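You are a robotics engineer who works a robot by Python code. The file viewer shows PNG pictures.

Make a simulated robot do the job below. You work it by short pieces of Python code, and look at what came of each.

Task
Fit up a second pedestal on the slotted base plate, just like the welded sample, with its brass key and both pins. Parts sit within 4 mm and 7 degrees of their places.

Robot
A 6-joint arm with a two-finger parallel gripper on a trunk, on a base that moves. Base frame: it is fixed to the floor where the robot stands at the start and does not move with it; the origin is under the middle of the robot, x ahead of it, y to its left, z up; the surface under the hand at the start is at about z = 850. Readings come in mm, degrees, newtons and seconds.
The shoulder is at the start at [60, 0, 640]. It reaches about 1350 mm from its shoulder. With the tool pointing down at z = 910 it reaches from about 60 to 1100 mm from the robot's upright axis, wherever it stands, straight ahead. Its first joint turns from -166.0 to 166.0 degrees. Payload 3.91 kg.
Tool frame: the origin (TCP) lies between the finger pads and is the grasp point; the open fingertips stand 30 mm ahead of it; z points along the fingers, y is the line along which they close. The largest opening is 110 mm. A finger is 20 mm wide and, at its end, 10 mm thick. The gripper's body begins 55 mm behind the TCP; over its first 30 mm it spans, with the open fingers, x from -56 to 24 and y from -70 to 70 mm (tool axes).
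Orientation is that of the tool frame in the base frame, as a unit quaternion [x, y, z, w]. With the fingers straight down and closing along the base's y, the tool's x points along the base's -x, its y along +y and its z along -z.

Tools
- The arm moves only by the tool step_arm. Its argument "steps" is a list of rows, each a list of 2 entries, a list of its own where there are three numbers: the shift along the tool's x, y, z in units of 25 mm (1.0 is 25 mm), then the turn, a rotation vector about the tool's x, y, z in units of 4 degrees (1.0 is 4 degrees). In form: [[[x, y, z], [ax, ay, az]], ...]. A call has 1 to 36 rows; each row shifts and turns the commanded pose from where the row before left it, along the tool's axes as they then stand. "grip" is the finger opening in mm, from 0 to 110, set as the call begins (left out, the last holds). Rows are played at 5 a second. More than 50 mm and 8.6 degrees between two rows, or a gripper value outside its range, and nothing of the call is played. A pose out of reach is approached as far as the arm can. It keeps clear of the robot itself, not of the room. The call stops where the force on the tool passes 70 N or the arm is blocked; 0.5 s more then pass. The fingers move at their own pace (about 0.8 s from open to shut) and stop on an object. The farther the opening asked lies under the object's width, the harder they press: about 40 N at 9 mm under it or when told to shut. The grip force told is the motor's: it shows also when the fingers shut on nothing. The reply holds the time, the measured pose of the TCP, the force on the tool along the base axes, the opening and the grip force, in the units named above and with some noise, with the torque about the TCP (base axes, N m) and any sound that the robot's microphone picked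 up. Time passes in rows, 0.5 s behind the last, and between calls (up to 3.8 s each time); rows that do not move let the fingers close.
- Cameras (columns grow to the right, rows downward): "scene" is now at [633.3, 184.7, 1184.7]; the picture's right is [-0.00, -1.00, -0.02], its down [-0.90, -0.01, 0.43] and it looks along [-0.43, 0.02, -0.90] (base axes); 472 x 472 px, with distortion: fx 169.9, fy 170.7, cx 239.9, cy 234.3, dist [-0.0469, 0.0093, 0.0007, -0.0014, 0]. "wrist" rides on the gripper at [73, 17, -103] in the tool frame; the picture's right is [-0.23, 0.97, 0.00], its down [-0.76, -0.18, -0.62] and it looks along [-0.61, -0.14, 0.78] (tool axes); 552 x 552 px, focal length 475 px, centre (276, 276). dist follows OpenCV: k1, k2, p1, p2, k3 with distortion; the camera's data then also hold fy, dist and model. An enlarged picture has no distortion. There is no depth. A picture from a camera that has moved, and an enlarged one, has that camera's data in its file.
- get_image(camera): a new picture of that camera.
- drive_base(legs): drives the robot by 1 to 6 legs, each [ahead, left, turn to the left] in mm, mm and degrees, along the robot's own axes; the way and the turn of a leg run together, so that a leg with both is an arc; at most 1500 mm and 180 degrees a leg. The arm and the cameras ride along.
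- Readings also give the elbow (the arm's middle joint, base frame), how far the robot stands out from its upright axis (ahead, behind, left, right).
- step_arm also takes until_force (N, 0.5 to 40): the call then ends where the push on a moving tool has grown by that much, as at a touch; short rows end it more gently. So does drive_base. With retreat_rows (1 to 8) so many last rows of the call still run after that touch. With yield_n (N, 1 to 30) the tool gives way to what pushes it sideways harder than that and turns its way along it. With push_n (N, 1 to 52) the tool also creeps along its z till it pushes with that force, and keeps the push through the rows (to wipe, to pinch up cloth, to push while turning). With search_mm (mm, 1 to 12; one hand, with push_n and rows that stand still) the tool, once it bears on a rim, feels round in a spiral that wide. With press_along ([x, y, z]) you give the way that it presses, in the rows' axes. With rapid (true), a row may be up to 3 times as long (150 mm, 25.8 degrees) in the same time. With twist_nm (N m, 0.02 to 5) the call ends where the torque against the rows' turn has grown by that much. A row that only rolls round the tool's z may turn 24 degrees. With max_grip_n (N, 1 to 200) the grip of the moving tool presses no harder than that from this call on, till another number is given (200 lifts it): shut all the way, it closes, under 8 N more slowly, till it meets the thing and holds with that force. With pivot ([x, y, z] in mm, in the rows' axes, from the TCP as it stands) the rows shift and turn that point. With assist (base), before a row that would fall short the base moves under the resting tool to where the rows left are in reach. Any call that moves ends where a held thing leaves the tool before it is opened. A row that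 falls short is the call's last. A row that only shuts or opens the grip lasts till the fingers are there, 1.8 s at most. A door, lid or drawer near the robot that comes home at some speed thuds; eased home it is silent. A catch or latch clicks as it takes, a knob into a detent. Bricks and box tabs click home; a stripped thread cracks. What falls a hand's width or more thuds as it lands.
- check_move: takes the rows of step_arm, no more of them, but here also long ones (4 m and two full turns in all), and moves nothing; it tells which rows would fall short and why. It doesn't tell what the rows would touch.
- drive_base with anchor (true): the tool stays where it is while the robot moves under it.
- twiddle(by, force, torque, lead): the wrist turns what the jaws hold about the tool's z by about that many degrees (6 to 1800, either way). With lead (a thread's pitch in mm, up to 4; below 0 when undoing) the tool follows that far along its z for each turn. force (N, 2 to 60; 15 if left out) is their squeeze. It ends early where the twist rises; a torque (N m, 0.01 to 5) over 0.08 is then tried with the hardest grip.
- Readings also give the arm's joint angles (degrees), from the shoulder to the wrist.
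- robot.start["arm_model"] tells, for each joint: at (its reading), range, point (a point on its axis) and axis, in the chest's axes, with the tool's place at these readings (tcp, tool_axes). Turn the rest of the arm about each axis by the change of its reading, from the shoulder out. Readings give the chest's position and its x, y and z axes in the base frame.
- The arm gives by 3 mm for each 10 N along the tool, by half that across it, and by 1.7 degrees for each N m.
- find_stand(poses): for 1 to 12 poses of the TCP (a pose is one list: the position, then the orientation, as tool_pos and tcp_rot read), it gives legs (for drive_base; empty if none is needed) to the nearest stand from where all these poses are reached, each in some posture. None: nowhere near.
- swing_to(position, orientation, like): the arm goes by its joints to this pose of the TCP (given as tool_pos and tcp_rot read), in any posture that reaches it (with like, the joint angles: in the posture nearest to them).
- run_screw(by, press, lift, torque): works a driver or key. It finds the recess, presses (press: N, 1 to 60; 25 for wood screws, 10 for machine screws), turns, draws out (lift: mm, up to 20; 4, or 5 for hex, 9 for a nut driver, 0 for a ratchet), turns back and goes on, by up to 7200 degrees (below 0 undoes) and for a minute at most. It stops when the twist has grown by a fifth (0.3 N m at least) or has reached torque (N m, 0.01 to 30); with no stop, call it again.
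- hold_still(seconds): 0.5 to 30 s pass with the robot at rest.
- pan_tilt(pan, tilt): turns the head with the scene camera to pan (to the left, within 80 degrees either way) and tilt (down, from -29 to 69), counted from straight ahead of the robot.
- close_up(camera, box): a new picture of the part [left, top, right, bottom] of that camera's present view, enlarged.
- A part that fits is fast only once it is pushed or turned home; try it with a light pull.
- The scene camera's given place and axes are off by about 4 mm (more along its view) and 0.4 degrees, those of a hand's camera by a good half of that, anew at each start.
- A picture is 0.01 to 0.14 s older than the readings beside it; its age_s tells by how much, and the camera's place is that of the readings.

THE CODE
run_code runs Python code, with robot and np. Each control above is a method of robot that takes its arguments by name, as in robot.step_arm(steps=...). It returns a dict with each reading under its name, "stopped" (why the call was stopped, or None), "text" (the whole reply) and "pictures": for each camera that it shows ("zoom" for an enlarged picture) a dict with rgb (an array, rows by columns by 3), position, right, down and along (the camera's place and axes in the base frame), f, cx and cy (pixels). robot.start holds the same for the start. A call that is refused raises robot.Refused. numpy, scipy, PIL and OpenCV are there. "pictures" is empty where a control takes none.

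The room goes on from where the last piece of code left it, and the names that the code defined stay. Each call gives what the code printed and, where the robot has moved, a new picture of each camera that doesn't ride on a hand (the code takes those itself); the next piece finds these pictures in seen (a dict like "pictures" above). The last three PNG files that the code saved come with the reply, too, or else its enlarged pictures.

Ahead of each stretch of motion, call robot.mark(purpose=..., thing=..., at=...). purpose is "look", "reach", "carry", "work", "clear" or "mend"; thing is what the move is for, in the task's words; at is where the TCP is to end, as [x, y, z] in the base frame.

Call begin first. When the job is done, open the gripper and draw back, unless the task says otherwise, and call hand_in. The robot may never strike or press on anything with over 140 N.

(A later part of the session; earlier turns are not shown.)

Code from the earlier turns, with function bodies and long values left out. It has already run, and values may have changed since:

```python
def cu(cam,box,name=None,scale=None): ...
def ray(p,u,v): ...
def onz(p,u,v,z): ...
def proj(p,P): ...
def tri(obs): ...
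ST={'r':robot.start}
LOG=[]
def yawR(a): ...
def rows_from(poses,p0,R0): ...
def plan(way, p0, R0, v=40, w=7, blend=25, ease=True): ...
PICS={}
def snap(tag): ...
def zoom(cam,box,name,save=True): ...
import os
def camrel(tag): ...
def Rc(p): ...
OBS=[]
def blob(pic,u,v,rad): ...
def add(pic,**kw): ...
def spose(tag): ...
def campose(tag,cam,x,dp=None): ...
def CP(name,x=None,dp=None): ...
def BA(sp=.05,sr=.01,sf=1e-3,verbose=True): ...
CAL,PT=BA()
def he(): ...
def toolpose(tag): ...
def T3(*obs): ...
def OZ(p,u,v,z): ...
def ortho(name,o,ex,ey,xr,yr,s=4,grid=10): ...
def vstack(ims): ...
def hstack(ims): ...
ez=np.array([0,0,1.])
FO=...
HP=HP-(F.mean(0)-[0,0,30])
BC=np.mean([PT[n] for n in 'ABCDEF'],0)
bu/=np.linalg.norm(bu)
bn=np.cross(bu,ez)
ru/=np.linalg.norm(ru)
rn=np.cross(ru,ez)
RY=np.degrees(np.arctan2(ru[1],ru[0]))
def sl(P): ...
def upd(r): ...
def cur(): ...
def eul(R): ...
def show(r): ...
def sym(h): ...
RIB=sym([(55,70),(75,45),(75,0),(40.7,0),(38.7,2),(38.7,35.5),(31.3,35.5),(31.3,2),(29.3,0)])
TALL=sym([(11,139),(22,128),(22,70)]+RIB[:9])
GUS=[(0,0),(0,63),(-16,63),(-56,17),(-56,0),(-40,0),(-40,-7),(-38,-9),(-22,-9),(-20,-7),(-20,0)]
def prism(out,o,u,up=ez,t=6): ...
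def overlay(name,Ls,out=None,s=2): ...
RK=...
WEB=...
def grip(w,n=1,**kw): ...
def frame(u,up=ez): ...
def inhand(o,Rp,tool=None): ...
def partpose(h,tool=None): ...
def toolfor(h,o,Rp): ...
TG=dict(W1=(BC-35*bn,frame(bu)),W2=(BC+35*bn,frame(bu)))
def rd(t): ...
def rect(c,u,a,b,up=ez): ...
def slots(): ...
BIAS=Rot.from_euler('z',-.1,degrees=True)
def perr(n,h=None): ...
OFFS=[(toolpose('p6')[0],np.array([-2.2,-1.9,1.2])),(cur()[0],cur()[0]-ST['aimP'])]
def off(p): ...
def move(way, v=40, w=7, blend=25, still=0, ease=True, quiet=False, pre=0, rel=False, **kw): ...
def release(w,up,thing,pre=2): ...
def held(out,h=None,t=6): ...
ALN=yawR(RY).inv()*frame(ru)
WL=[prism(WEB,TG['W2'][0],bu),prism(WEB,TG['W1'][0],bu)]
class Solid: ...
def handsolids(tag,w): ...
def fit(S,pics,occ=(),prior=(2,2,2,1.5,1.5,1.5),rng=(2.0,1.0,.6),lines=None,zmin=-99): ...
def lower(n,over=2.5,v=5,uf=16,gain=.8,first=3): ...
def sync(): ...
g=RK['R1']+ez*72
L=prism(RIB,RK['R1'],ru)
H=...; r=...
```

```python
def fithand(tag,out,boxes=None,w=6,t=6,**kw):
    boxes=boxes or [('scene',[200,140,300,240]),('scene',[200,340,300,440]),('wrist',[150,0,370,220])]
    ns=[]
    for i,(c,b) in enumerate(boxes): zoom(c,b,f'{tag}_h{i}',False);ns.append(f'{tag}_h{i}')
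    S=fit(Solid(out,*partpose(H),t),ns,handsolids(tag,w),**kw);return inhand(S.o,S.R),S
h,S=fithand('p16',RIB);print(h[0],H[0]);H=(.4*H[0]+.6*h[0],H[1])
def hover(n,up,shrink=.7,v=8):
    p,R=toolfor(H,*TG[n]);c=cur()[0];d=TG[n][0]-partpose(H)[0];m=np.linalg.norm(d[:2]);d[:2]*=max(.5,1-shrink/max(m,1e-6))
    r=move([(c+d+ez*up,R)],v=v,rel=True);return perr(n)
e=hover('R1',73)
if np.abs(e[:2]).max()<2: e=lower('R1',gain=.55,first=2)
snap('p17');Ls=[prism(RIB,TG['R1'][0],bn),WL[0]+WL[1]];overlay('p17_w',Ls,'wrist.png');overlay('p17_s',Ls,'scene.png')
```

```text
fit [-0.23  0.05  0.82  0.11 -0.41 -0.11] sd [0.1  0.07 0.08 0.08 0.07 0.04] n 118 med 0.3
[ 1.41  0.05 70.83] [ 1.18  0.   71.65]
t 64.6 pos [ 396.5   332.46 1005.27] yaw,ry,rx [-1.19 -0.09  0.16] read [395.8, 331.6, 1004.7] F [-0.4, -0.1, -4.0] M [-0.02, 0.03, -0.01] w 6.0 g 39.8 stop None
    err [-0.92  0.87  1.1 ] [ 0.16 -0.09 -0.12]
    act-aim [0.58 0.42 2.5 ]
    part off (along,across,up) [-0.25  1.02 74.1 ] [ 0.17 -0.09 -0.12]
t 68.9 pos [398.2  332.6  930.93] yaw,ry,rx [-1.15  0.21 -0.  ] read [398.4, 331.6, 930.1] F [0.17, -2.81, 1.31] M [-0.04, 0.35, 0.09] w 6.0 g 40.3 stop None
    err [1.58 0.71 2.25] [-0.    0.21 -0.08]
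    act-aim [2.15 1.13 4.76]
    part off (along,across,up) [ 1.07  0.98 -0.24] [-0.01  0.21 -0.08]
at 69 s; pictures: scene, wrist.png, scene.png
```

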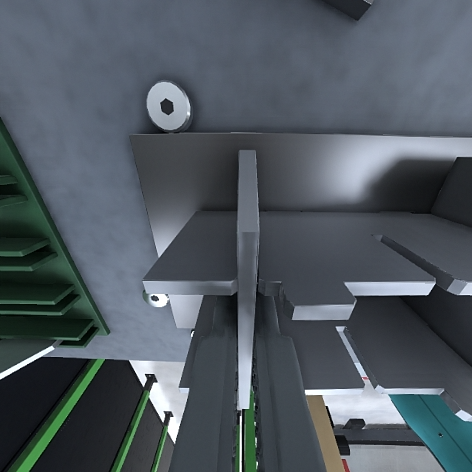

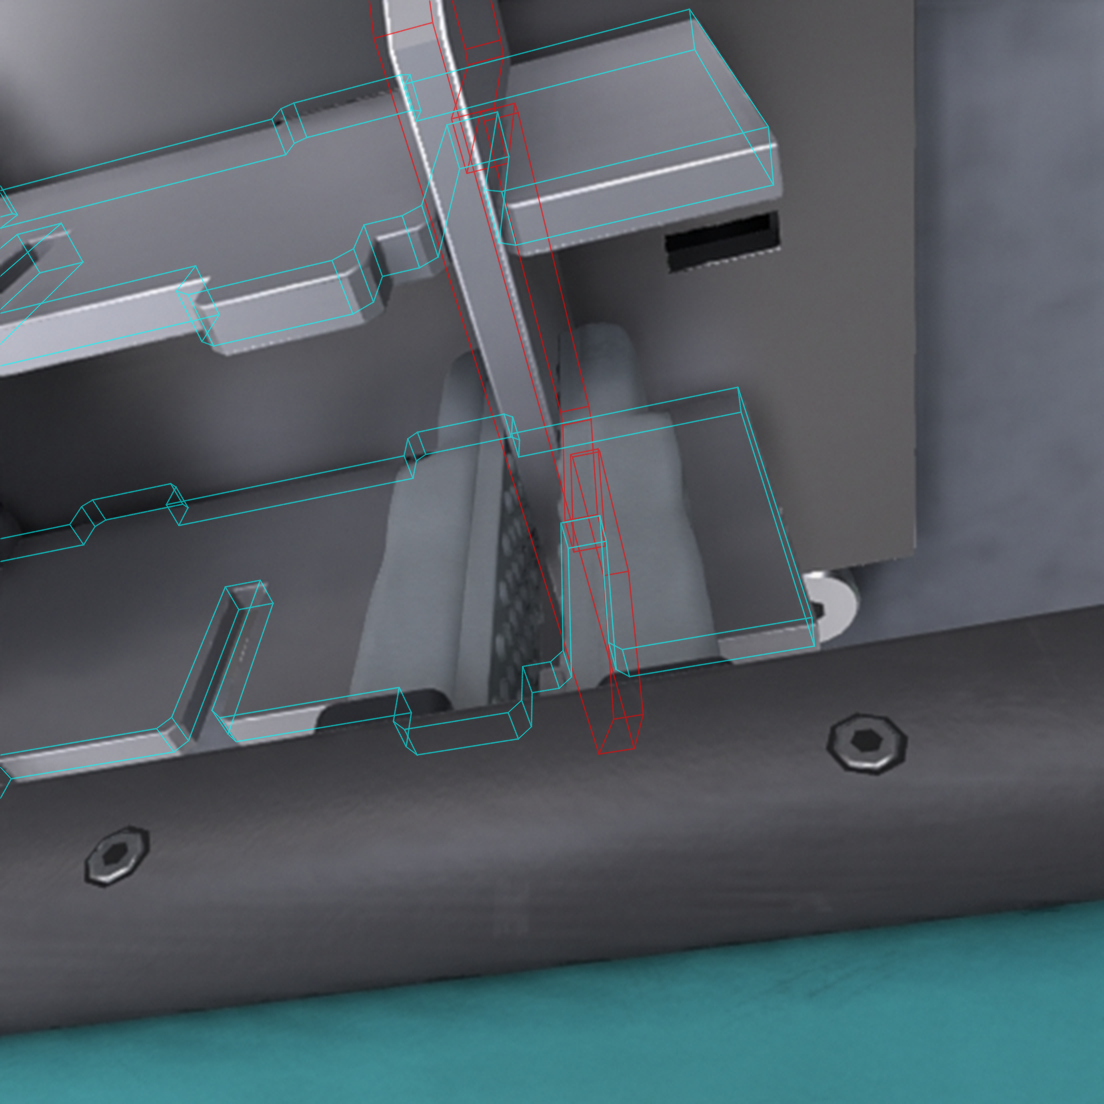

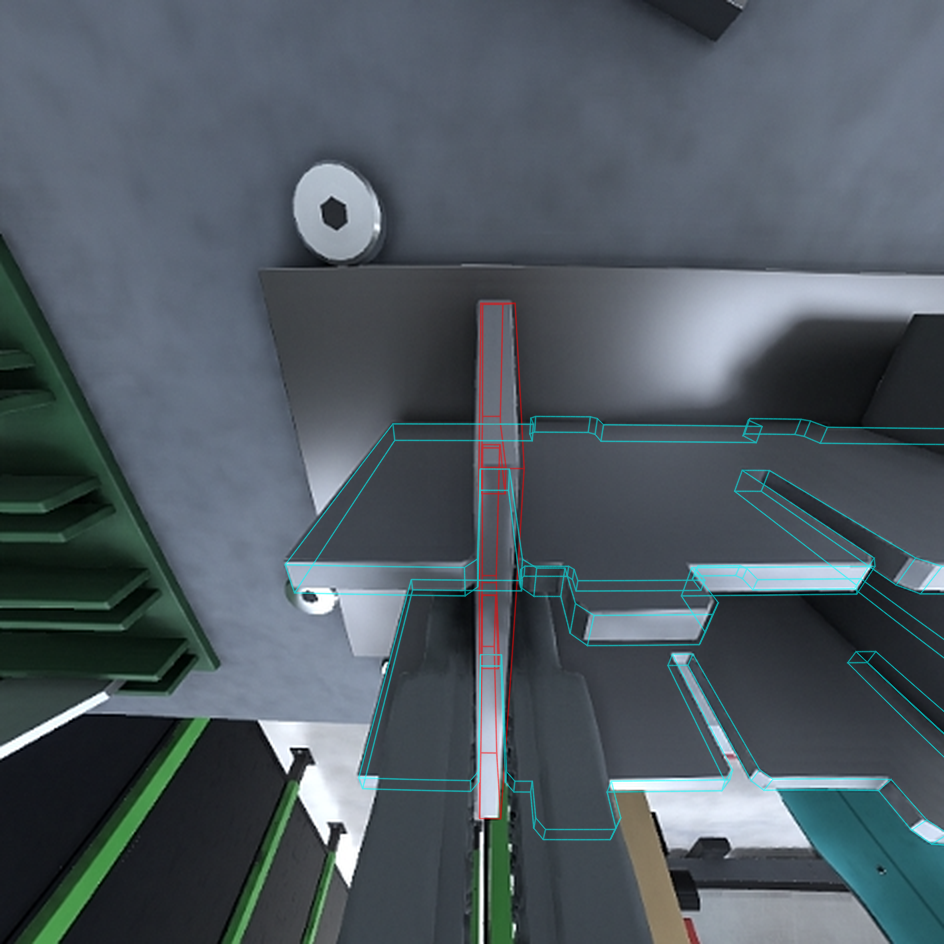

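```python
def addhex(pic,**kw):
    for n,(u,v) in kw.items():
        q=CP(pic);dep=(PT[n]-q['position'])@q['along'];a,b=blob(pic,u/2+.25,v/2+.25,max(5,q['f']*7/dep))
        if np.hypot(a-u/2-.25,b-v/2-.25)>.9: a,b=u/2+.25,v/2+.25;print('!',end='')
        OBS.append((pic,n,a,b));print(pic,n,(proj(q,PT[n])[0]-[a,b])*dep/q['f'],end=' | ')
addhex('p7_w',H1=(192,693),H5=(859,577));addhex('p8_w',H1=(185,744),H5=(889,627));addhex('p7_s',H5=(302,184),H1=(905,189),H2=(709,649),H4=(384,648));addhex('p7_c',H3=(805,187))
addhex('p8_s',H5=(258,154));addhex('p10_s',H1=(680,187));addhex('p11_s',H1=(707,170))
addhex('p13_g',H3=(99,868));addhex('p13_s',H1=(140,262),H2=(585,257),H3=(643,370));addhex('p14_w',H3=(249,536));addhex('p14_s',H2=(648,218),H3=(728,408))
addhex('p16_w',H1=(749,420));addhex('p16_s',H1=(404,264),H2=(830,269),H6=(368,505));addhex('p17_s',H1=(334,214))
print();oldCAL=CAL.copy();oldPT=dict(PT)
OBS[:]=[o for o in OBS if not(o[0]=='p0_rk' and o[1] in('R1b','R2b'))]
X0=CAL.copy()
xa,Pa=BA(.07,.015,1e-3,False)
xb,Pb=BA(.07,.015,1,False)
xc,Pc=BA(.7,.1,1e-3,False)
print(sorted({PICS[o[0]]['tag'] for o in OBS}))
for n in ['A','D','E','F','W1a','G2a','C1h']:print(n,PT[n],Pa[n],Pb[n])
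```

```text
p7_w H1 [0.05 0.05] | p7_w H5 [-0.04  0.39] | !p8_w H1 [-0.23  0.14] | p8_w H5 [-0.17  0.49] | p7_s H5 [-0.01 -0.07] | p7_s H1 [0.31 0.1 ] | p7_s H2 [0.25 0.1 ] | p7_s H4 [0.04 0.11] | p7_c H3 [0.34 0.16] | p8_s H5 [-0.02 -0.2 ] | p10_s H1 [0.19 0.09] | p11_s H1 [0.31 0.02] | p13_g H3 [-0.73 -0.6 ] | p13_s H1 [-0.01  0.19] | p13_s H2 [0.34 0.04] | p13_s H3 [0.28 0.13] | p14_w H3 [-0.83 -0.71] | p14_s H2 [0.35 0.23] | p14_s H3 [0.24 0.36] | p16_w H1 [-0.66 -0.58] | p16_s H1 [0.21 0.12] | p16_s H2 [0.52 0.12] | p16_s H6 [0.15 0.21] | p17_s H1 [0.25 0.34] | 
p0_bp 0.17; p0_rk 0.35; p0_tr 0.18; p10_s 0.18; p11_s 0.16; p13_g 0.4; p13_s 0.22; p14_s 0.11; p14_w 0.32; p16_s 0.16; p16_w 0.46; p17_s 0.12; p1_bp 0.22; p1_tr 0.37; p1_w 0.29; p1_wtr 0.25; p2_bp 0.22; p2_w 0.3; p2_wbp 0.27; p3_bp 0.16; p3_rkL 0.31; p3_rkR 0.18; p3_wa 0.06; p3_wb 0.2; p7_c 0.45; p7_s 0.15; p7_w 0.41; p8_s 0.13; p8_w 0.27; 
cost 79.5836280271655 
x [  -0.54   -1.82   -4.85   -0.11    0.1     0.09  -16.    157.09    6.13   -3.05   88.87 -141.36   -0.     -0.  ] 
sd [0.13 1.68 3.52 0.02 0.02 0.02 0.28 0.26 0.25 0.07 0.08 0.05 0.   0.  ]
[[ 0.03  0.03 -0.01  0.   -0.02 -0.  ]
 [ 0.03  0.02 -0.06 -0.   -0.01 -0.  ]
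 [-0.   -0.02 -0.01 -0.    0.   -0.  ]
 [ 0.01 -0.02  0.   -0.   -0.   -0.  ]
 [-0.05 -0.03 -0.01 -0.    0.01 -0.01]
 [-0.02 -0.02 -0.02  0.    0.   -0.  ]
 [ 0.   -0.02 -0.01 -0.    0.    0.  ]
 [ 0.02  0.    0.01  0.   -0.   -0.  ]
 [-0.04  0.04  0.02  0.    0.01  0.  ]
 [ 0.03  0.01  0.04 -0.01 -0.   -0.01]
 [-0.01 -0.01  0.03 -0.01  0.    0.01]
 [-0.01  0.03  0.02  0.    0.    0.  ]]
p0_bp 0.17; p0_rk 0.32; p0_tr 0.18; p10_s 0.17; p11_s 0.16; p13_g 0.39; p13_s 0.21; p14_s 0.12; p14_w 0.32; p16_s 0.16; p16_w 0.46; p17_s 0.16; p1_bp 0.23; p1_tr 0.36; p1_w 0.29; p1_wtr 0.25; p2_bp 0.23; p2_w 0.3; p2_wbp 0.27; p3_bp 0.16; p3_rkL 0.32; p3_rkR 0.19; p3_wa 0.08; p3_wb 0.2; p7_c 0.45; p7_s 0.13; p7_w 0.44; p8_s 0.11; p8_w 0.27; 
cost 78.71190130043983 
x [  -0.53   -1.74   -4.97   -0.11    0.11    0.09  -15.95  156.29    6.61   -3.07   88.91 -141.33   -0.05   -0.37] 
sd [0.13 1.69 3.52 0.02 0.02 0.02 0.28 0.78 0.57 0.07 0.08 0.06 0.06 0.33]
[[ 0.03  0.03 -0.02  0.01 -0.02 -0.  ]
 [ 0.03  0.   -0.05 -0.01 -0.01  0.  ]
 [ 0.   -0.02 -0.01 -0.    0.   -0.  ]
 [ 0.01 -0.02  0.   -0.   -0.   -0.  ]
 [-0.05 -0.03 -0.01 -0.    0.01 -0.01]
 [-0.02 -0.02 -0.02 -0.    0.   -0.  ]
 [-0.   -0.02 -0.01 -0.    0.    0.  ]
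 [ 0.02  0.01  0.01  0.   -0.   -0.  ]
 [-0.04  0.03  0.02  0.    0.01  0.  ]
 [ 0.03  0.    0.03 -0.01 -0.   -0.01]
 [-0.   -0.01  0.04 -0.01  0.    0.01]
 [-0.01  0.03  0.02  0.    0.    0.  ]]
p0_bp 0.14; p0_rk 0.3; p0_tr 0.19; p10_s 0.01; p11_s 0.01; p13_g 0.15; p13_s 0.21; p14_s 0.11; p14_w 0.12; p16_s 0.21; p16_w 0.31; p17_s 0.01; p1_bp 0.19; p1_tr 0.34; p1_w 0.26; p1_wtr 0.25; p2_bp 0.21; p2_w 0.32; p2_wbp 0.25; p3_bp 0.16; p3_rkL 0.33; p3_rkR 0.19; p3_wa 0.05; p3_wb 0.21; p7_c 0.13; p7_s 0.18; p7_w 0.25; p8_s 0.12; p8_w 0.12; 
cost 64.06132808160703 
x [  -0.39   -1.92   -4.7    -0.12    0.07    0.06  -16.17  156.96    6.07   -3.11   88.86 -141.37    0.     -0.  ] 
sd [0.48 1.77 3.61 0.07 0.08 0.11 0.32 0.42 0.31 0.08 0.1  0.06 0.   0.  ]
[[-0.02  0.1   0.1  -0.01 -0.03 -0.01]
 [ 0.13  0.24 -0.3  -0.02 -0.    0.01]
 [ 0.01 -0.1  -0.02 -0.   -0.   -0.  ]
 [ 0.07 -0.06  0.02 -0.   -0.   -0.  ]
 [-0.17 -0.44 -0.07  0.08 -0.01 -0.05]
 [-0.05 -0.22 -0.38  0.01 -0.01 -0.02]
 [ 0.04  0.07 -0.16 -0.06  0.02  0.01]
 [ 0.04  0.1   0.05  0.   -0.    0.  ]
 [-0.11  0.28  0.09 -0.04  0.    0.01]
 [ 0.12 -0.    0.25  0.   -0.02 -0.04]
 [-0.07 -0.02  0.22 -0.01  0.03  0.05]
 [ 0.    0.04  0.2   0.01  0.02  0.04]]
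['p0', 'p1', 'p10', 'p11', 'p13', 'p14', 'p16', 'p17', 'p2', 'p3', 'p7', 'p8']
A [430.03 304.76 859.97] [430.29 304.45 859.8 ] [430.31 304.47 859.99]
D [358.49 226.03 859.88] [358.65 225.77 859.75] [358.68 225.78 859.96]
E [396.28 365.19 860.05] [396.55 365.07 860.  ] [396.57 365.1  860.2 ]
F [392.39 165.62 860.16] [392.53 165.31 860.07] [392.57 165.3  860.27]
W1a [452.42 494.45 933.46] [452.77 494.22 933.43] [452.8  494.28 933.66]
G2a [312.07 660.62 926.45] [312.3  660.79 926.17] [312.35 660.8  926.47]
C1h [360.19  31.08 875.32] [360.18  30.77 875.08] [360.21  30.73 875.28]
at 69 s; pictures: none, as the robot has not moved
```

```python
CAL=xa.copy();PT=Pa
tp,tR=toolpose('p3');F=np.array([tR.inv().apply(T3(*o)[0]-tp) for o in FO]);print(F,F.mean(0))
HP=HP-(F.mean(0)-[0,0,30]);ST['pose']=toolpose('p17')
nBC=np.mean([PT[n] for n in 'ABCDEF'],0);dB=nBC-BC;BC=nBC;print(dB)
for n in TG: TG[n]=(TG[n][0]+dB,TG[n][1])
dR=np.mean([PT[n]-oldPT[n] for n in['W1a','W1b','W2a','W2b','G1a','G2a']],0);print(dR)
for n in RK: RK[n]=RK[n]+dR
GUS=[(0,0),(0,62),(-16,62),(-56,16),(-56,0),(-40,0),(-40,-8),(-38,-10),(-22,-10),(-20,-8),(-20,0)]
for n in['G1','G2']:
    S=fit(Solid(GUS,RK[n]+ez,frame(ru)),['p3_rkL','p3_wb','p0_rk3','p15_s','p15_w','p4_b'],handsolids('p15',24)+handsolids('p3',110)+[Solid(RIB,RK['R1'],frame(ru))],zmin=14);RK[n]=S.o;print(n,S.o)
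S=fit(Solid(TALL,RK['T'],frame(ru)),['p3_rkR','p3_tall','p3_wa'],handsolids('p3',110),zmin=22);RK['T']=S.o;print(S.o,S.o+S.R.apply([0,0,125]))
def release(w,up,thing,pre=2):
    c,_=cur();Rk=BIAS.inv()*ST['aimR'];t=c+ez*(up+2.5)
    robot.mark(purpose='clear',thing=thing,at=(c+ez*up).round(1).tolist())
    r=move([(t,Rk)],v=30,pre=pre,grip=w,rel=True);sync();return r
r=release(28,55,'second low cross rib')
g=RK['G1']+ru*-19+ez*57
robot.mark(purpose='reach',thing='first gusset',at=g.round(1).tolist())
r=move([(g+ez*68+[4,1,0],yawR(RY)),(g+ez*46+[4,1,0],yawR(RY))],v=38,blend=30,still=1)
snap('p18');L=prism(GUS,RK['G1'],ru);overlay('p18_w',[L,prism(GUS,RK['G2'],ru)],'wrist.png');overlay('p18_s',[L,prism(GUS,RK['G2'],ru)],'scene.png')
```

```text
[[ -9.4   55.37  29.97]
 [ 10.15  55.66  30.3 ]
 [ -9.16 -56.41  30.08]
 [ 10.21 -56.63  30.32]] [ 0.45 -0.5  30.17]
[ 0.2  -0.23 -0.12]
[ 0.39 -0.12 -0.01]
    fit [ 0.2   0.05  0.25  0.02 -0.41  0.29] sd [0.17 0.16 0.09 0.17 0.2  0.22] n 191 med 0.32
G1 [310.31 571.72 864.54]
    fit [ 0.26 -0.53 -0.54 -1.16  0.28 -0.51] sd [0.12 0.49 0.15 0.45 0.15 0.38] n 114 med 0.33
G2 [313.2  676.64 863.74]
    fit [-0.03 -0.12  0.11 -0.03  0.01  0.08] sd [0.06 0.05 0.09 0.03 0.03 0.03] n 731 med 0.42
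[551.12 592.4  854.4 ] [551.06 592.43 979.4 ]
t 71.4 pos [397.53 330.46 987.4 ] yaw,ry,rx [-1.16  0.24 -0.09] read [396.8, 329.9, 987.6] F [-0.9, -0.4, 0.0] M [-0.03, -0.01, -0.02] w 27.8 g 0.0 stop None
    err [-0.22 -1.64 -0.87] [-0.09  0.24 -0.09]
    act-aim [ 1.48 -1.01  3.72]
t 75.2 pos [311.48 554.16 966.34] yaw,ry,rx [88.89  0.24 -0.18] read [312.0, 553.4, 966.1] F [1.4, 0.4, -1.1] M [-0.02, -0.02, 0.0] w 27.8 g 0.0 stop None
    err [-2.47  0.44 -1.21] [-0.18  0.24 -0.02]
    act-aim [-4.35  0.36  0.24]
at 75 s; pictures: scene, wrist.png, scene.png
```

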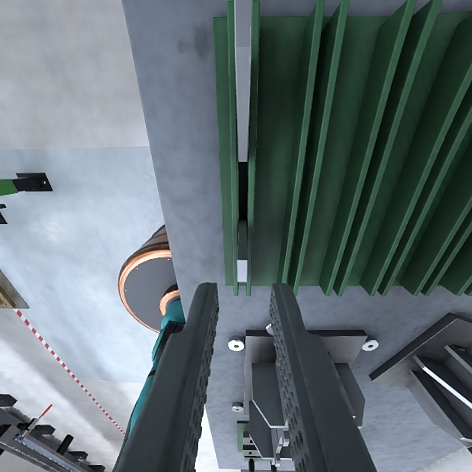

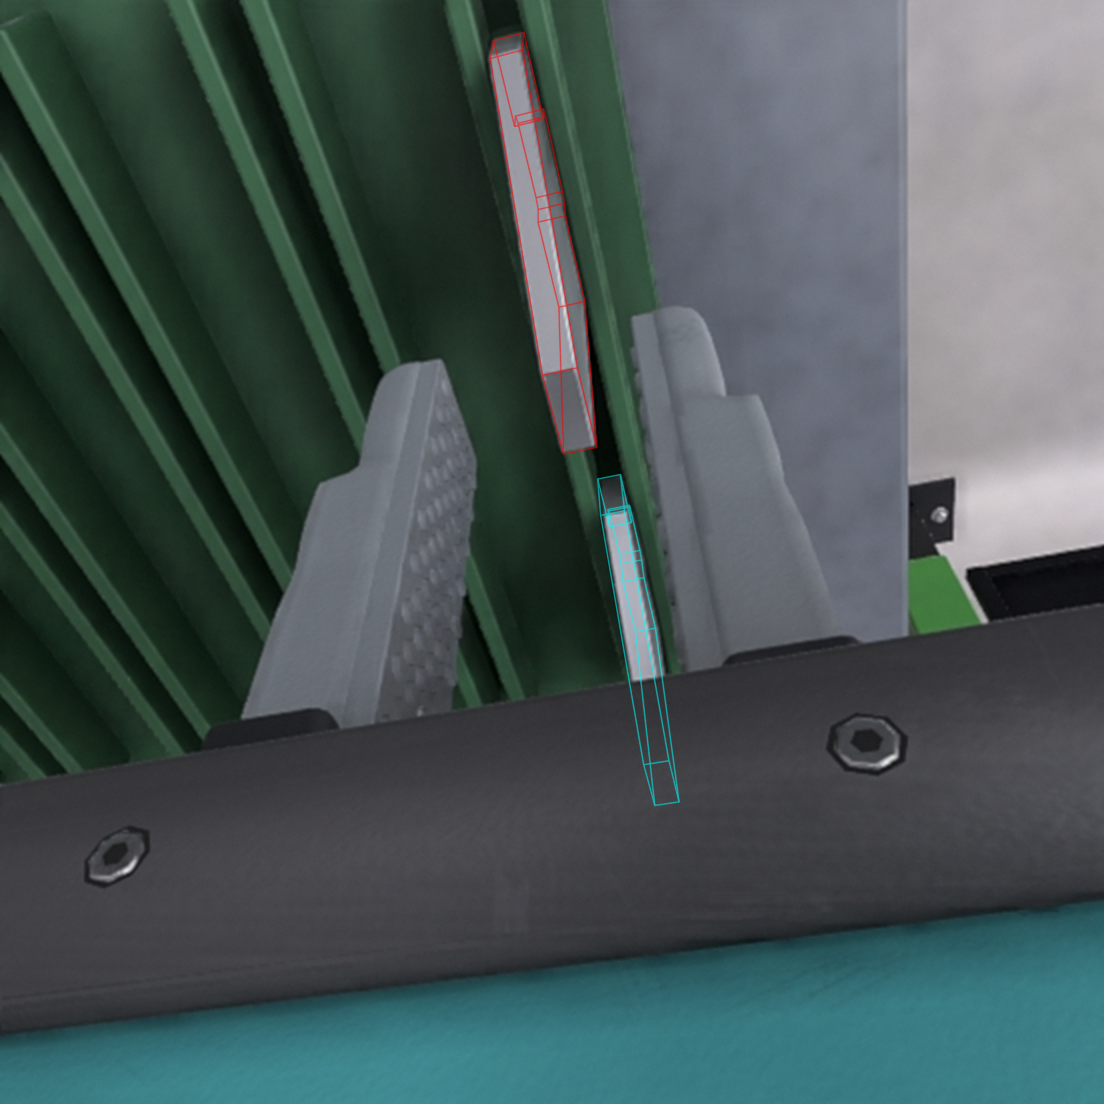

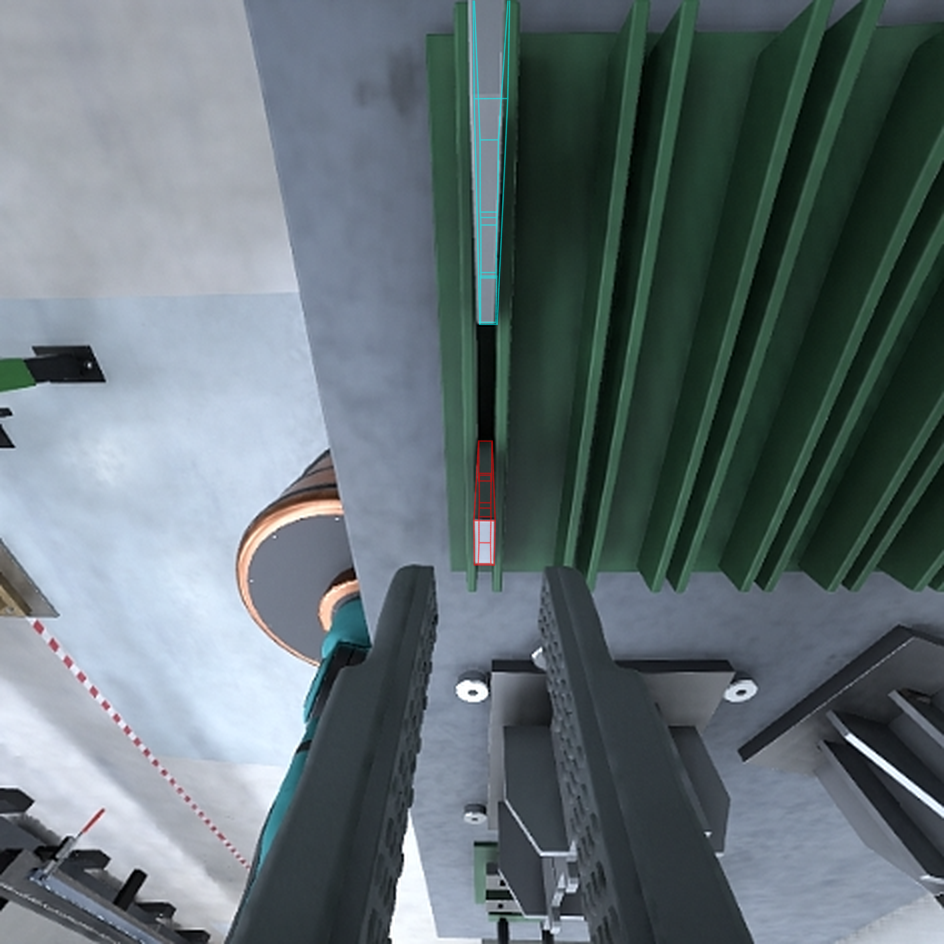

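```python
def approach(g,R,shrink=.7,v=20,**kw):
    c=cur()[0];d=np.array(g)-c;m=np.linalg.norm(d[:2]);d[:2]*=max(.5,1-shrink/max(m,1e-6));r=move([(c+d,R)],v=v,rel=True,**kw);e=R.inv().apply(cur()[0]-g);print('    off in tool axes',e);sync();return e
TG['G1']=(BC-bu*69.8,frame(bu));TG['G2']=(BC+bu*69.9,frame(-bu))
g=RK['G1']+ru*-19+ez*60
e=approach(g,yawR(RY))
if abs(e[1])<1.6:
    r=grip(0)
    H=inhand(RK['G1'],frame(ru));print(H[0]);H=(H[0]*[1,0,1],ALN)
    p,R=toolfor(H,*TG['G1']);p0,R0=cur();print(p,eul(R));sync()
    robot.mark(purpose='carry',thing='first gusset',at=p.round(1).tolist())
    r=move([(p0+ez*105,yawR(RY)),(p+ez*110-bu*22,R),(p+ez*20-bu*6,R)],v=38,blend=25,still=2);perr('G1')
    snap('p19');h,S=fithand('p19',GUS,[('scene',[195,230,295,330]),('scene',[195,300,295,400]),('wrist',[170,30,400,260])]);print(h[0],H[0])
    WL=[prism(WEB,TG['W2'][0],bu),prism(WEB,TG['W1'][0],bu)]
    Ls=[held(GUS),WL[0]+WL[1],prism(RIB,TG['R2'][0],bn),slots()];overlay('p19_w',Ls,'wrist.png');overlay('p19_s',Ls,'scene.png');overlay('p19_h2',Ls)
```

```text
t 76.4 pos [309.24 552.04 924.88] yaw,ry,rx [88.86  0.26 -0.22] read [309.4, 551.9, 924.5] F [-0.4, -0.9, -0.8] M [-0.03, 0.0, -0.02] w 27.8 g 0.1 stop None
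    err [-1.22 -1.16  0.34] [-0.22  0.26 -0.05]
    act-aim [-5.57 -0.8   0.58]
    off in tool axes [ 0.7   0.7  -0.34]
t 77.2 pos [309.02 551.93 924.6 ] yaw,ry,rx [88.84 -0.22 -0.24] read [309.2, 551.7, 924.3] F [0.23, -0.2, -0.08] M [0.06, -0.01, -0.01] w 5.3 g 39.7 stop None
    err [-1.44 -1.27  0.06] [-0.24 -0.22 -0.06]
[-20.06  -0.66  59.98]
[392.83 175.33 919.88] [88.93  0.   -0.  ]
t 82.2 pos [394.74 169.29 937.39] yaw,ry,rx [88.86 -0.06 -0.14] read [395.7, 169.8, 937.5] F [0.12, -0.11, -1.51] M [-0.01, -0.03, 0.02] w 5.3 g 39.8 stop None
    err [ 2.03 -0.04 -2.49] [-0.14 -0.06 -0.07]
    act-aim [-1.07 -1.34 -0.4 ]
    part off (along,across,up) [-6.16 -2.12 17.46] [-0.06  0.14 -0.07]
    fit [-0.11 -0.05 -0.33 -0.2  -0.42 -0.01] sd [0.1  0.07 0.08 0.07 0.21 0.1 ] n 153 med 0.18
[-19.95  -0.05  60.31] [-20.06  -0.    59.98]
at 82 s; pictures: scene, wrist.png, scene.png, p19_h2.png
```

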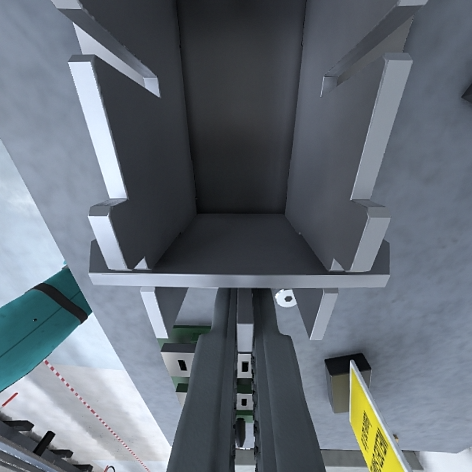

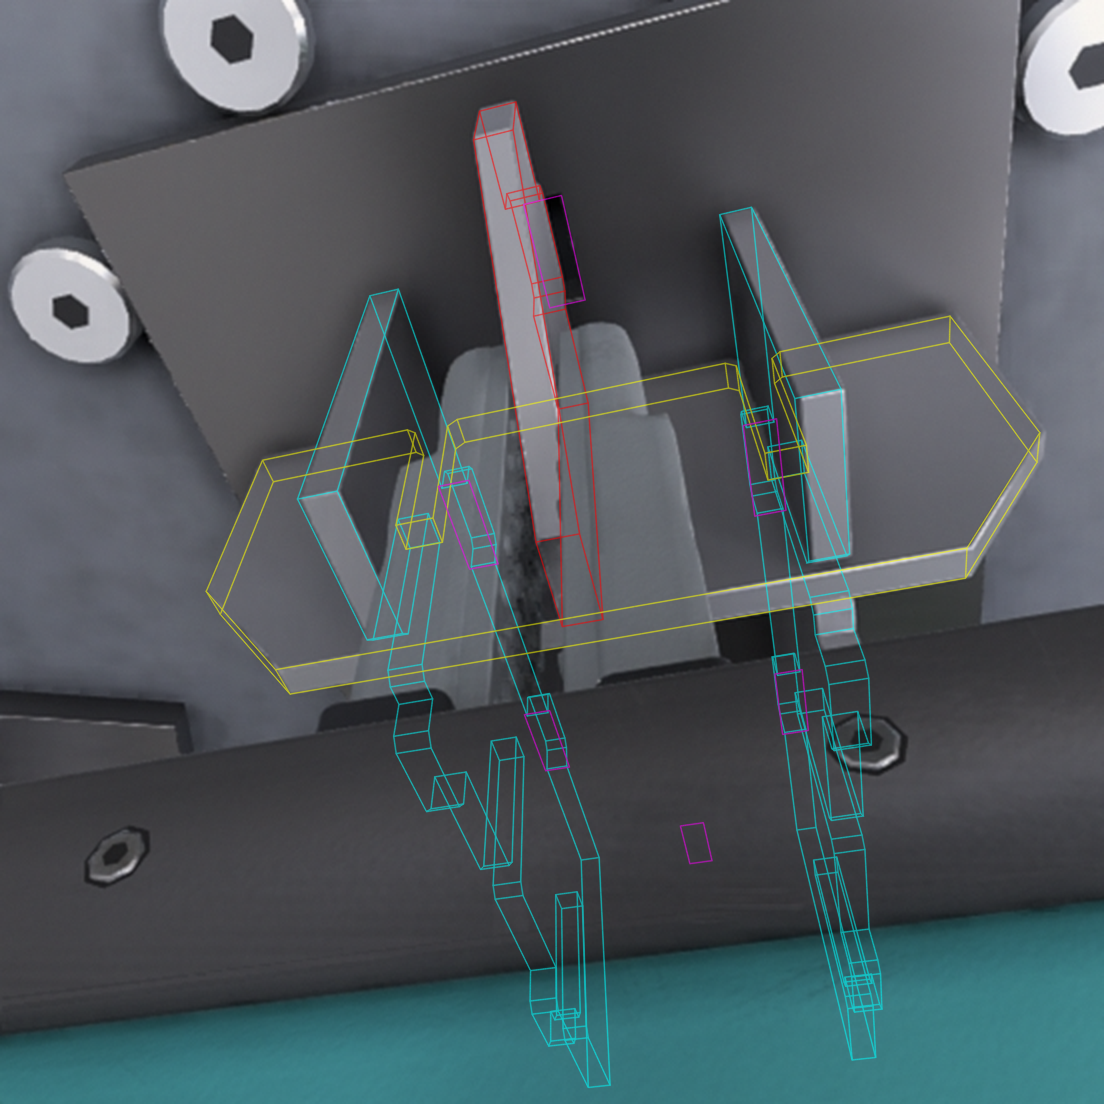

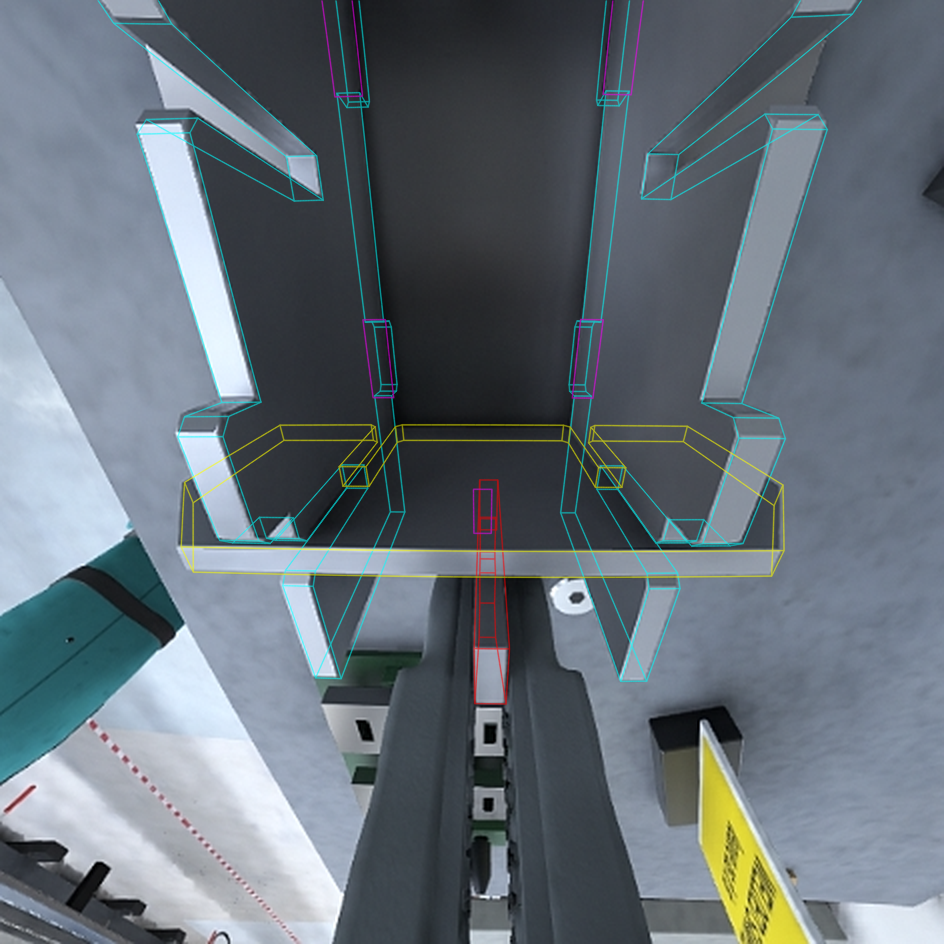

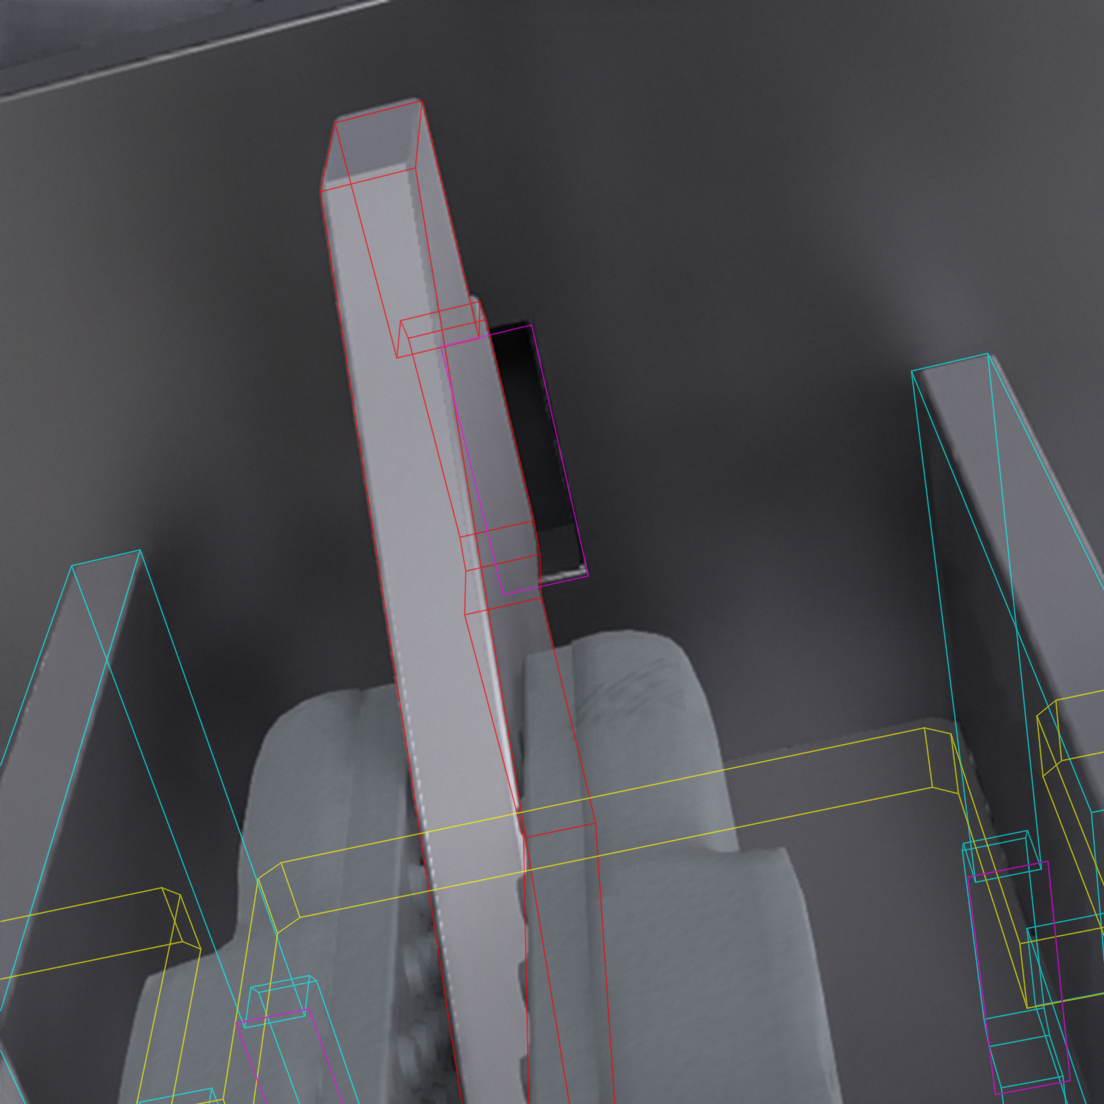

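```python
H=(np.array([-19.95,-.05,60.2]),ALN);TG['G1']=(BC-bu*70.1,frame(bu))
e=hover('G1',13,shrink=1.1)
if abs(e[1])<1.3 and abs(e[0])<2: e=lower('G1',gain=.5,first=1.5,v=2.5,uf=7,over=2)
snap('p20');Ls=[held(GUS),slots()];overlay('p20_w',Ls,'wrist.png');os.remove('scene.png')
```

```text
t 83.4 pos [393.42 176.29 934.38] yaw,ry,rx [88.84 -0.07 -0.3 ] read [393.1, 175.4, 934.0] F [-0.7, -2.2, -1.8] M [-0.08, 0.0, -0.02] w 5.3 g 39.7 stop None
    err [0.37 2.03 1.22] [-0.3  -0.07 -0.1 ]
    act-aim [-0.7   0.69  0.83]
    part off (along,across,up) [ 0.84 -0.73 14.17] [-0.07  0.3  -0.1 ]
t 85.5 pos [393.33 175.57 920.02] yaw,ry,rx [88.85 -0.07 -0.17] read [394.0, 174.4, 920.3] F [-0.31, 0.07, 3.95] M [0.0, 0.06, -0.02] w 5.3 g 39.8 stop None
    err [ 0.29 -0.3   1.81] [-0.17 -0.07 -0.08]
    act-aim [-0.4   0.39  2.64]
    part off (along,across,up) [ 0.26 -0.66 -0.14] [-0.07  0.17 -0.08]
at 86 s; pictures: scene, wrist.png
```

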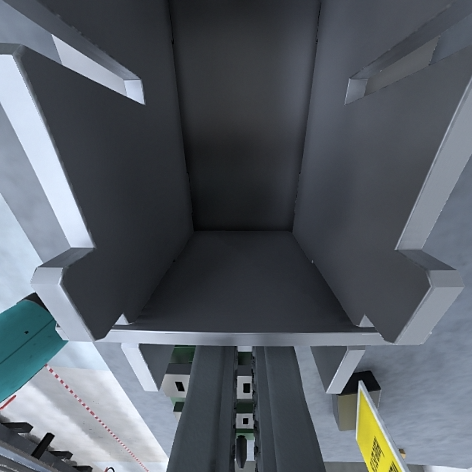

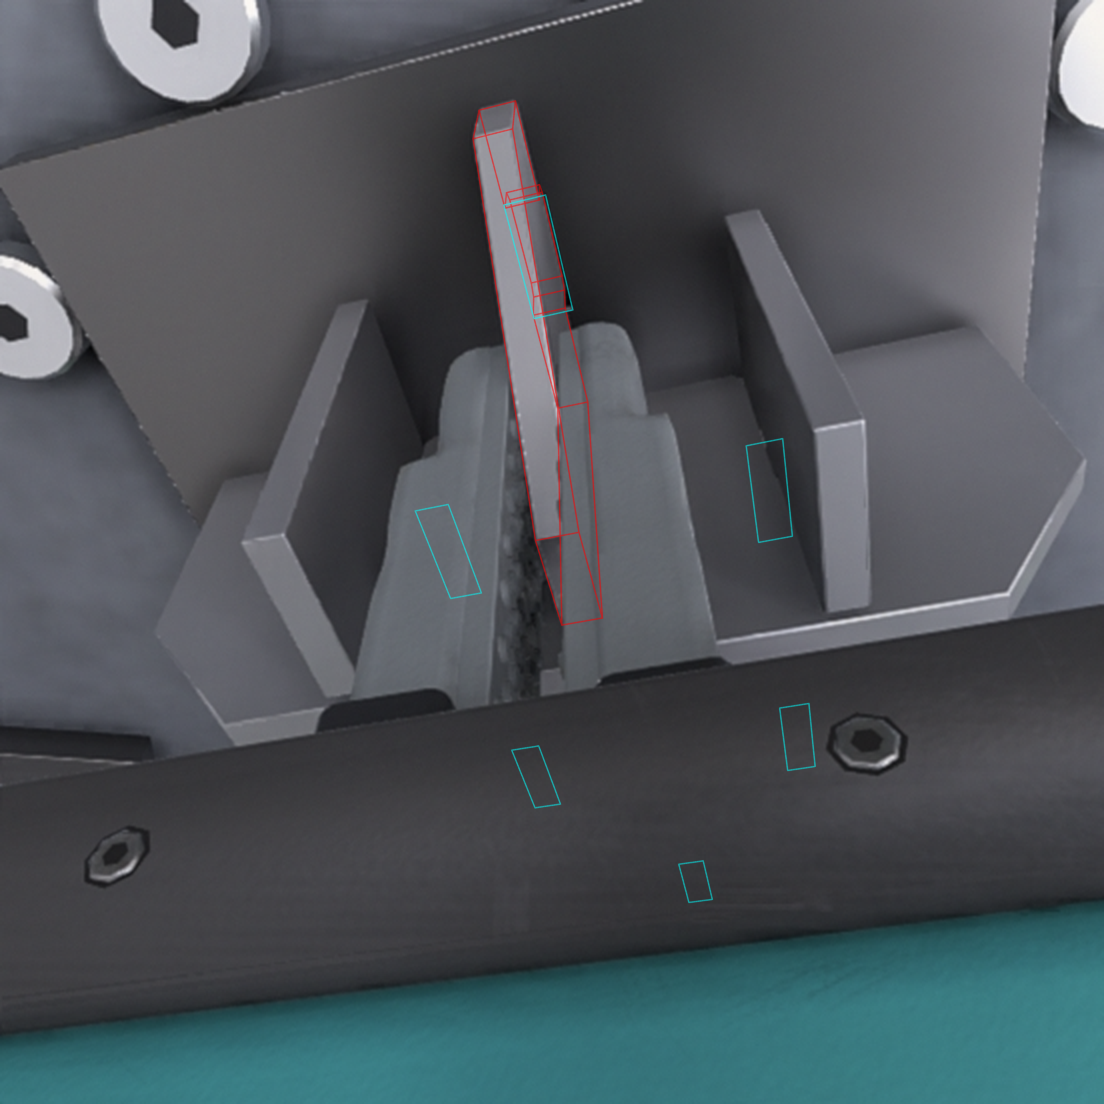

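```python
r=release(18,62,'first gusset')
RK['G2']=RK['G2']+ez*.4+ru*.2-rn*.3
g=RK['G2']+ru*-19+ez*60
robot.mark(purpose='reach',thing='second gusset',at=g.round(1).tolist())
r=move([(g+ez*62,yawR(RY)),(g+ez*44,yawR(RY))],v=40,blend=30,still=1,grip=28)
e=approach(g,yawR(RY),shrink=1)
snap('p21');L=prism(GUS,RK['G2'],ru);overlay('p21_w',[L],'wrist.png');overlay('p21_s',[L],'scene.png')
```

```text
t 88.0 pos [394.88 175.88 982.8 ] yaw,ry,rx [88.86  0.04 -0.16] read [395.2, 175.3, 982.9] F [0.1, 0.2, 0.1] M [-0.02, 0.01, 0.02] w 18.5 g 0.1 stop None
    err [ 1.54  0.31 -1.71] [-0.16  0.04 -0.07]
    act-aim [1.14 0.7  0.92]
t 92.0 pos [308.13 657.74 968.58] yaw,ry,rx [88.86  0.11 -0.22] read [308.2, 657.1, 968.2] F [-0.5, 0.0, -0.2] M [0.03, -0.01, 0.0] w 28.6 g 0.0 stop None
    err [-4.41 -0.11  0.44] [-0.22  0.11 -0.05]
    act-aim [-6.24 -0.15  1.86]
t 93.3 pos [312.63 656.73 924.1 ] yaw,ry,rx [88.86  0.12 -0.24] read [312.6, 657.5, 923.4] F [0.0, -0.4, -0.2] M [0.0, 0.01, 0.0] w 28.6 g 0.0 stop None
    err [ 1.08 -1.1  -0.04] [-0.24  0.12 -0.05]
    act-aim [-5.16 -1.25  1.82]
    off in tool axes [ 1.12 -0.11  0.04]
at 93 s; pictures: scene, wrist.png, scene.png
```

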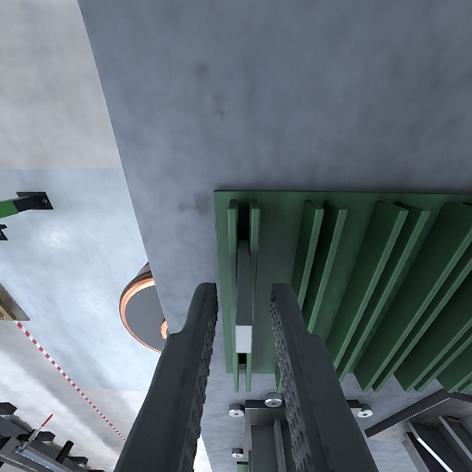

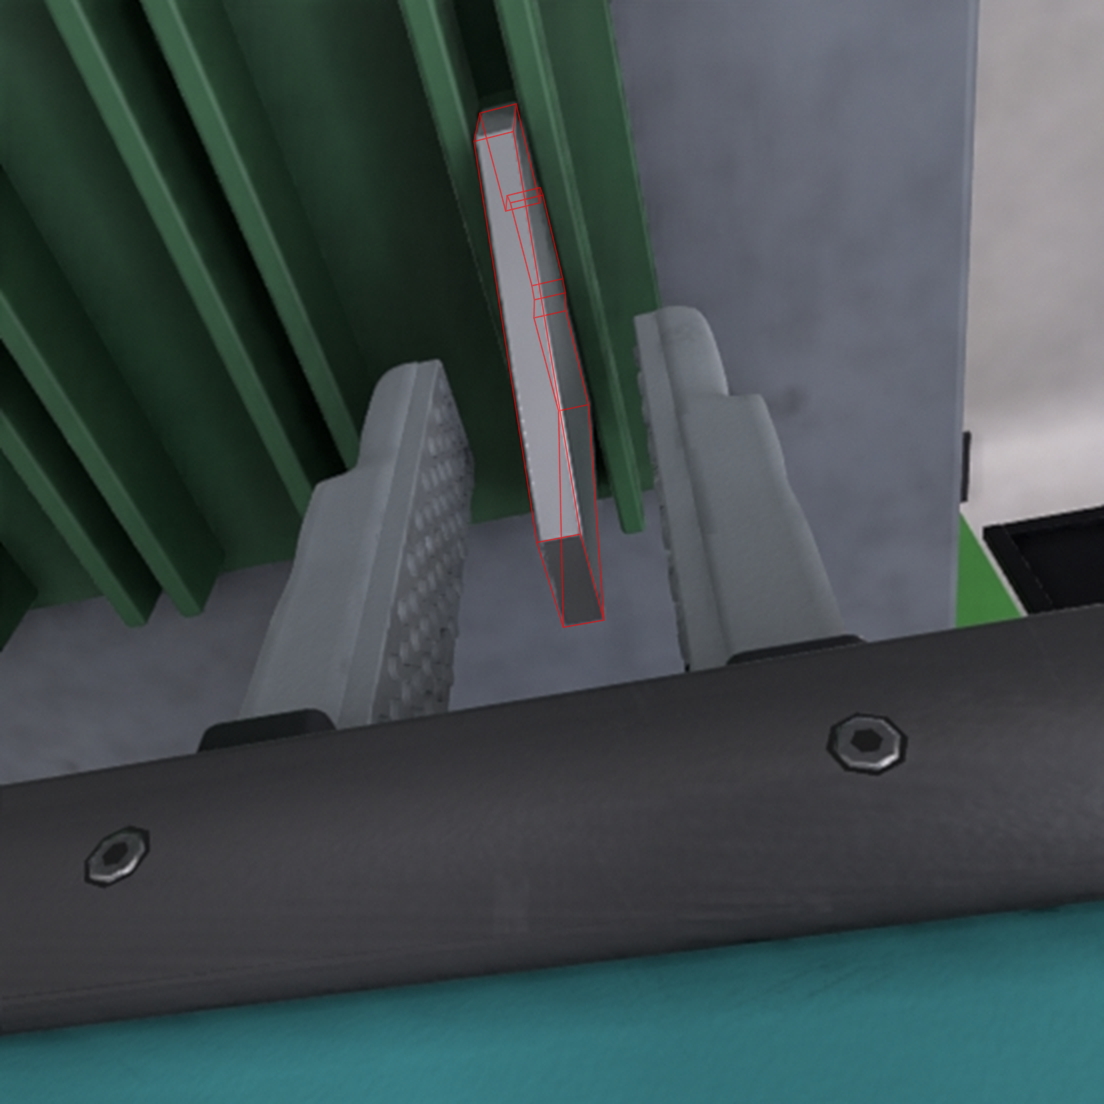

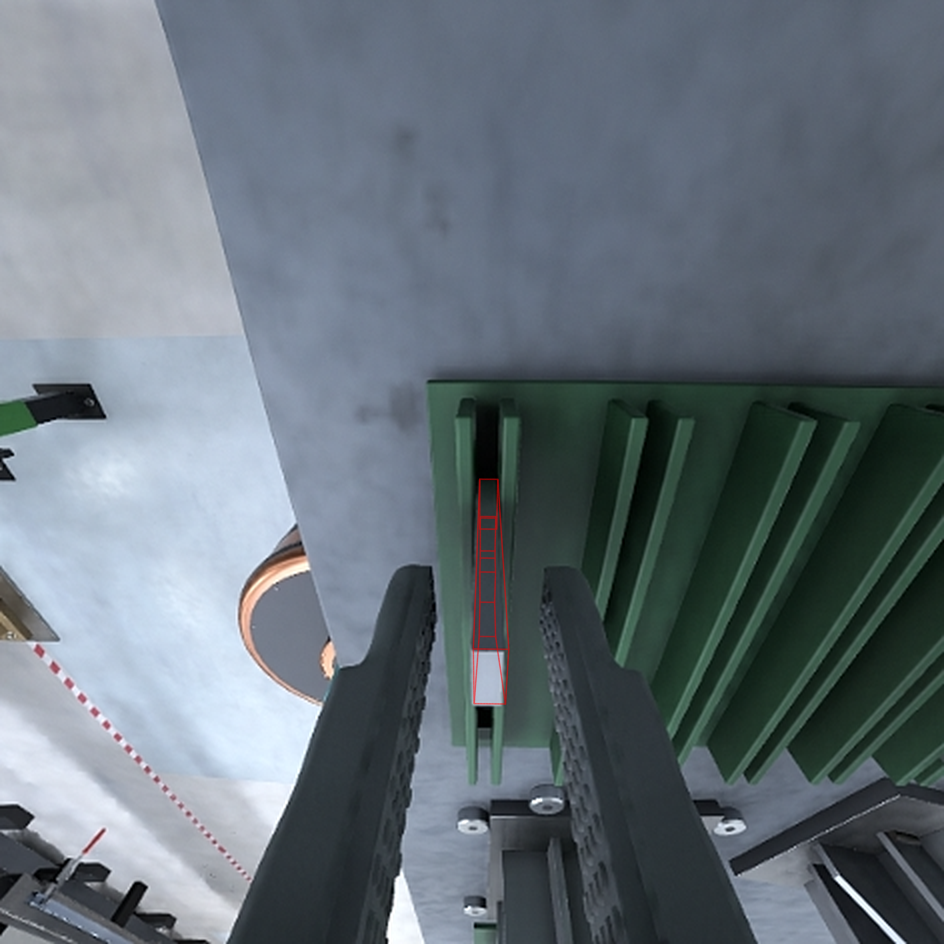

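```python
r=grip(0)
H=inhand(RK['G2'],frame(ru));print(H[0]);H=(H[0]*[1,0,1],ALN)
TG['G2']=(BC+bu*70.3,frame(-bu))
p,R=toolfor(H,*TG['G2']);p0,R0=cur();print(p,eul(R));sync()
robot.mark(purpose='carry',thing='second gusset',at=p.round(1).tolist())
a=p0+ez*55;b=p+ez*92+bu*10
r=move([(a,yawR(RY)),((a+b)/2+ez*25,yawR(RY-90)),(b,R)],v=38,w=7.5,blend=25,still=2);perr('G2')
snap('p22');h,S=fithand('p22',GUS,[('scene',[195,230,295,330]),('scene',[195,300,295,400]),('wrist',[170,30,400,260])]);print(h[0],H[0])
Ls=[held(GUS),WL[0]+WL[1],prism(RIB,TG['R1'][0],bn)+prism(RIB,TG['R2'][0],bn)+prism(GUS,TG['G1'][0],bu),slots()];overlay('p22_w',Ls,'wrist.png');overlay('p22_s',Ls,'scene.png')
```

```text
t 94.1 pos [312.5  656.8  923.66] yaw,ry,rx [88.86  0.17 -0.28] read [312.4, 657.5, 923.0] F [-0.27, 0.0, 0.11] M [0.01, -0.01, 0.01] w 5.6 g 40.1 stop None
    err [ 0.96 -1.03 -0.49] [-0.28  0.17 -0.04]
[-20.35  -0.17  59.41]
[396.19 355.81 919.31] [-91.07   0.    -0.  ]
t 100.2 pos [ 398.32  366.6  1011.61] yaw,ry,rx [-91.08   0.17  -0.34] read [397.4, 367.2, 1011.4] F [-0.13, -0.38, -1.45] M [0.02, -0.01, 0.02] w 5.6 g 40.5 stop None
    err [1.94 0.79 0.3 ] [-0.34  0.17 -0.02]
    act-aim [-1.09 -0.44  2.36]
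    part off (along,across,up) [-10.47   1.75  92.42] [-0.17 -0.34 -0.02]
    fit [-0.55 -0.56  0.53  0.66 -0.03 -0.83] sd [0.08 0.07 0.1  0.07 0.19 0.11] n 170 med 0.35
[-19.8   -0.56  58.88] [-20.35  -0.    59.41]
at 100 s; pictures: scene, wrist.png, scene.png
```

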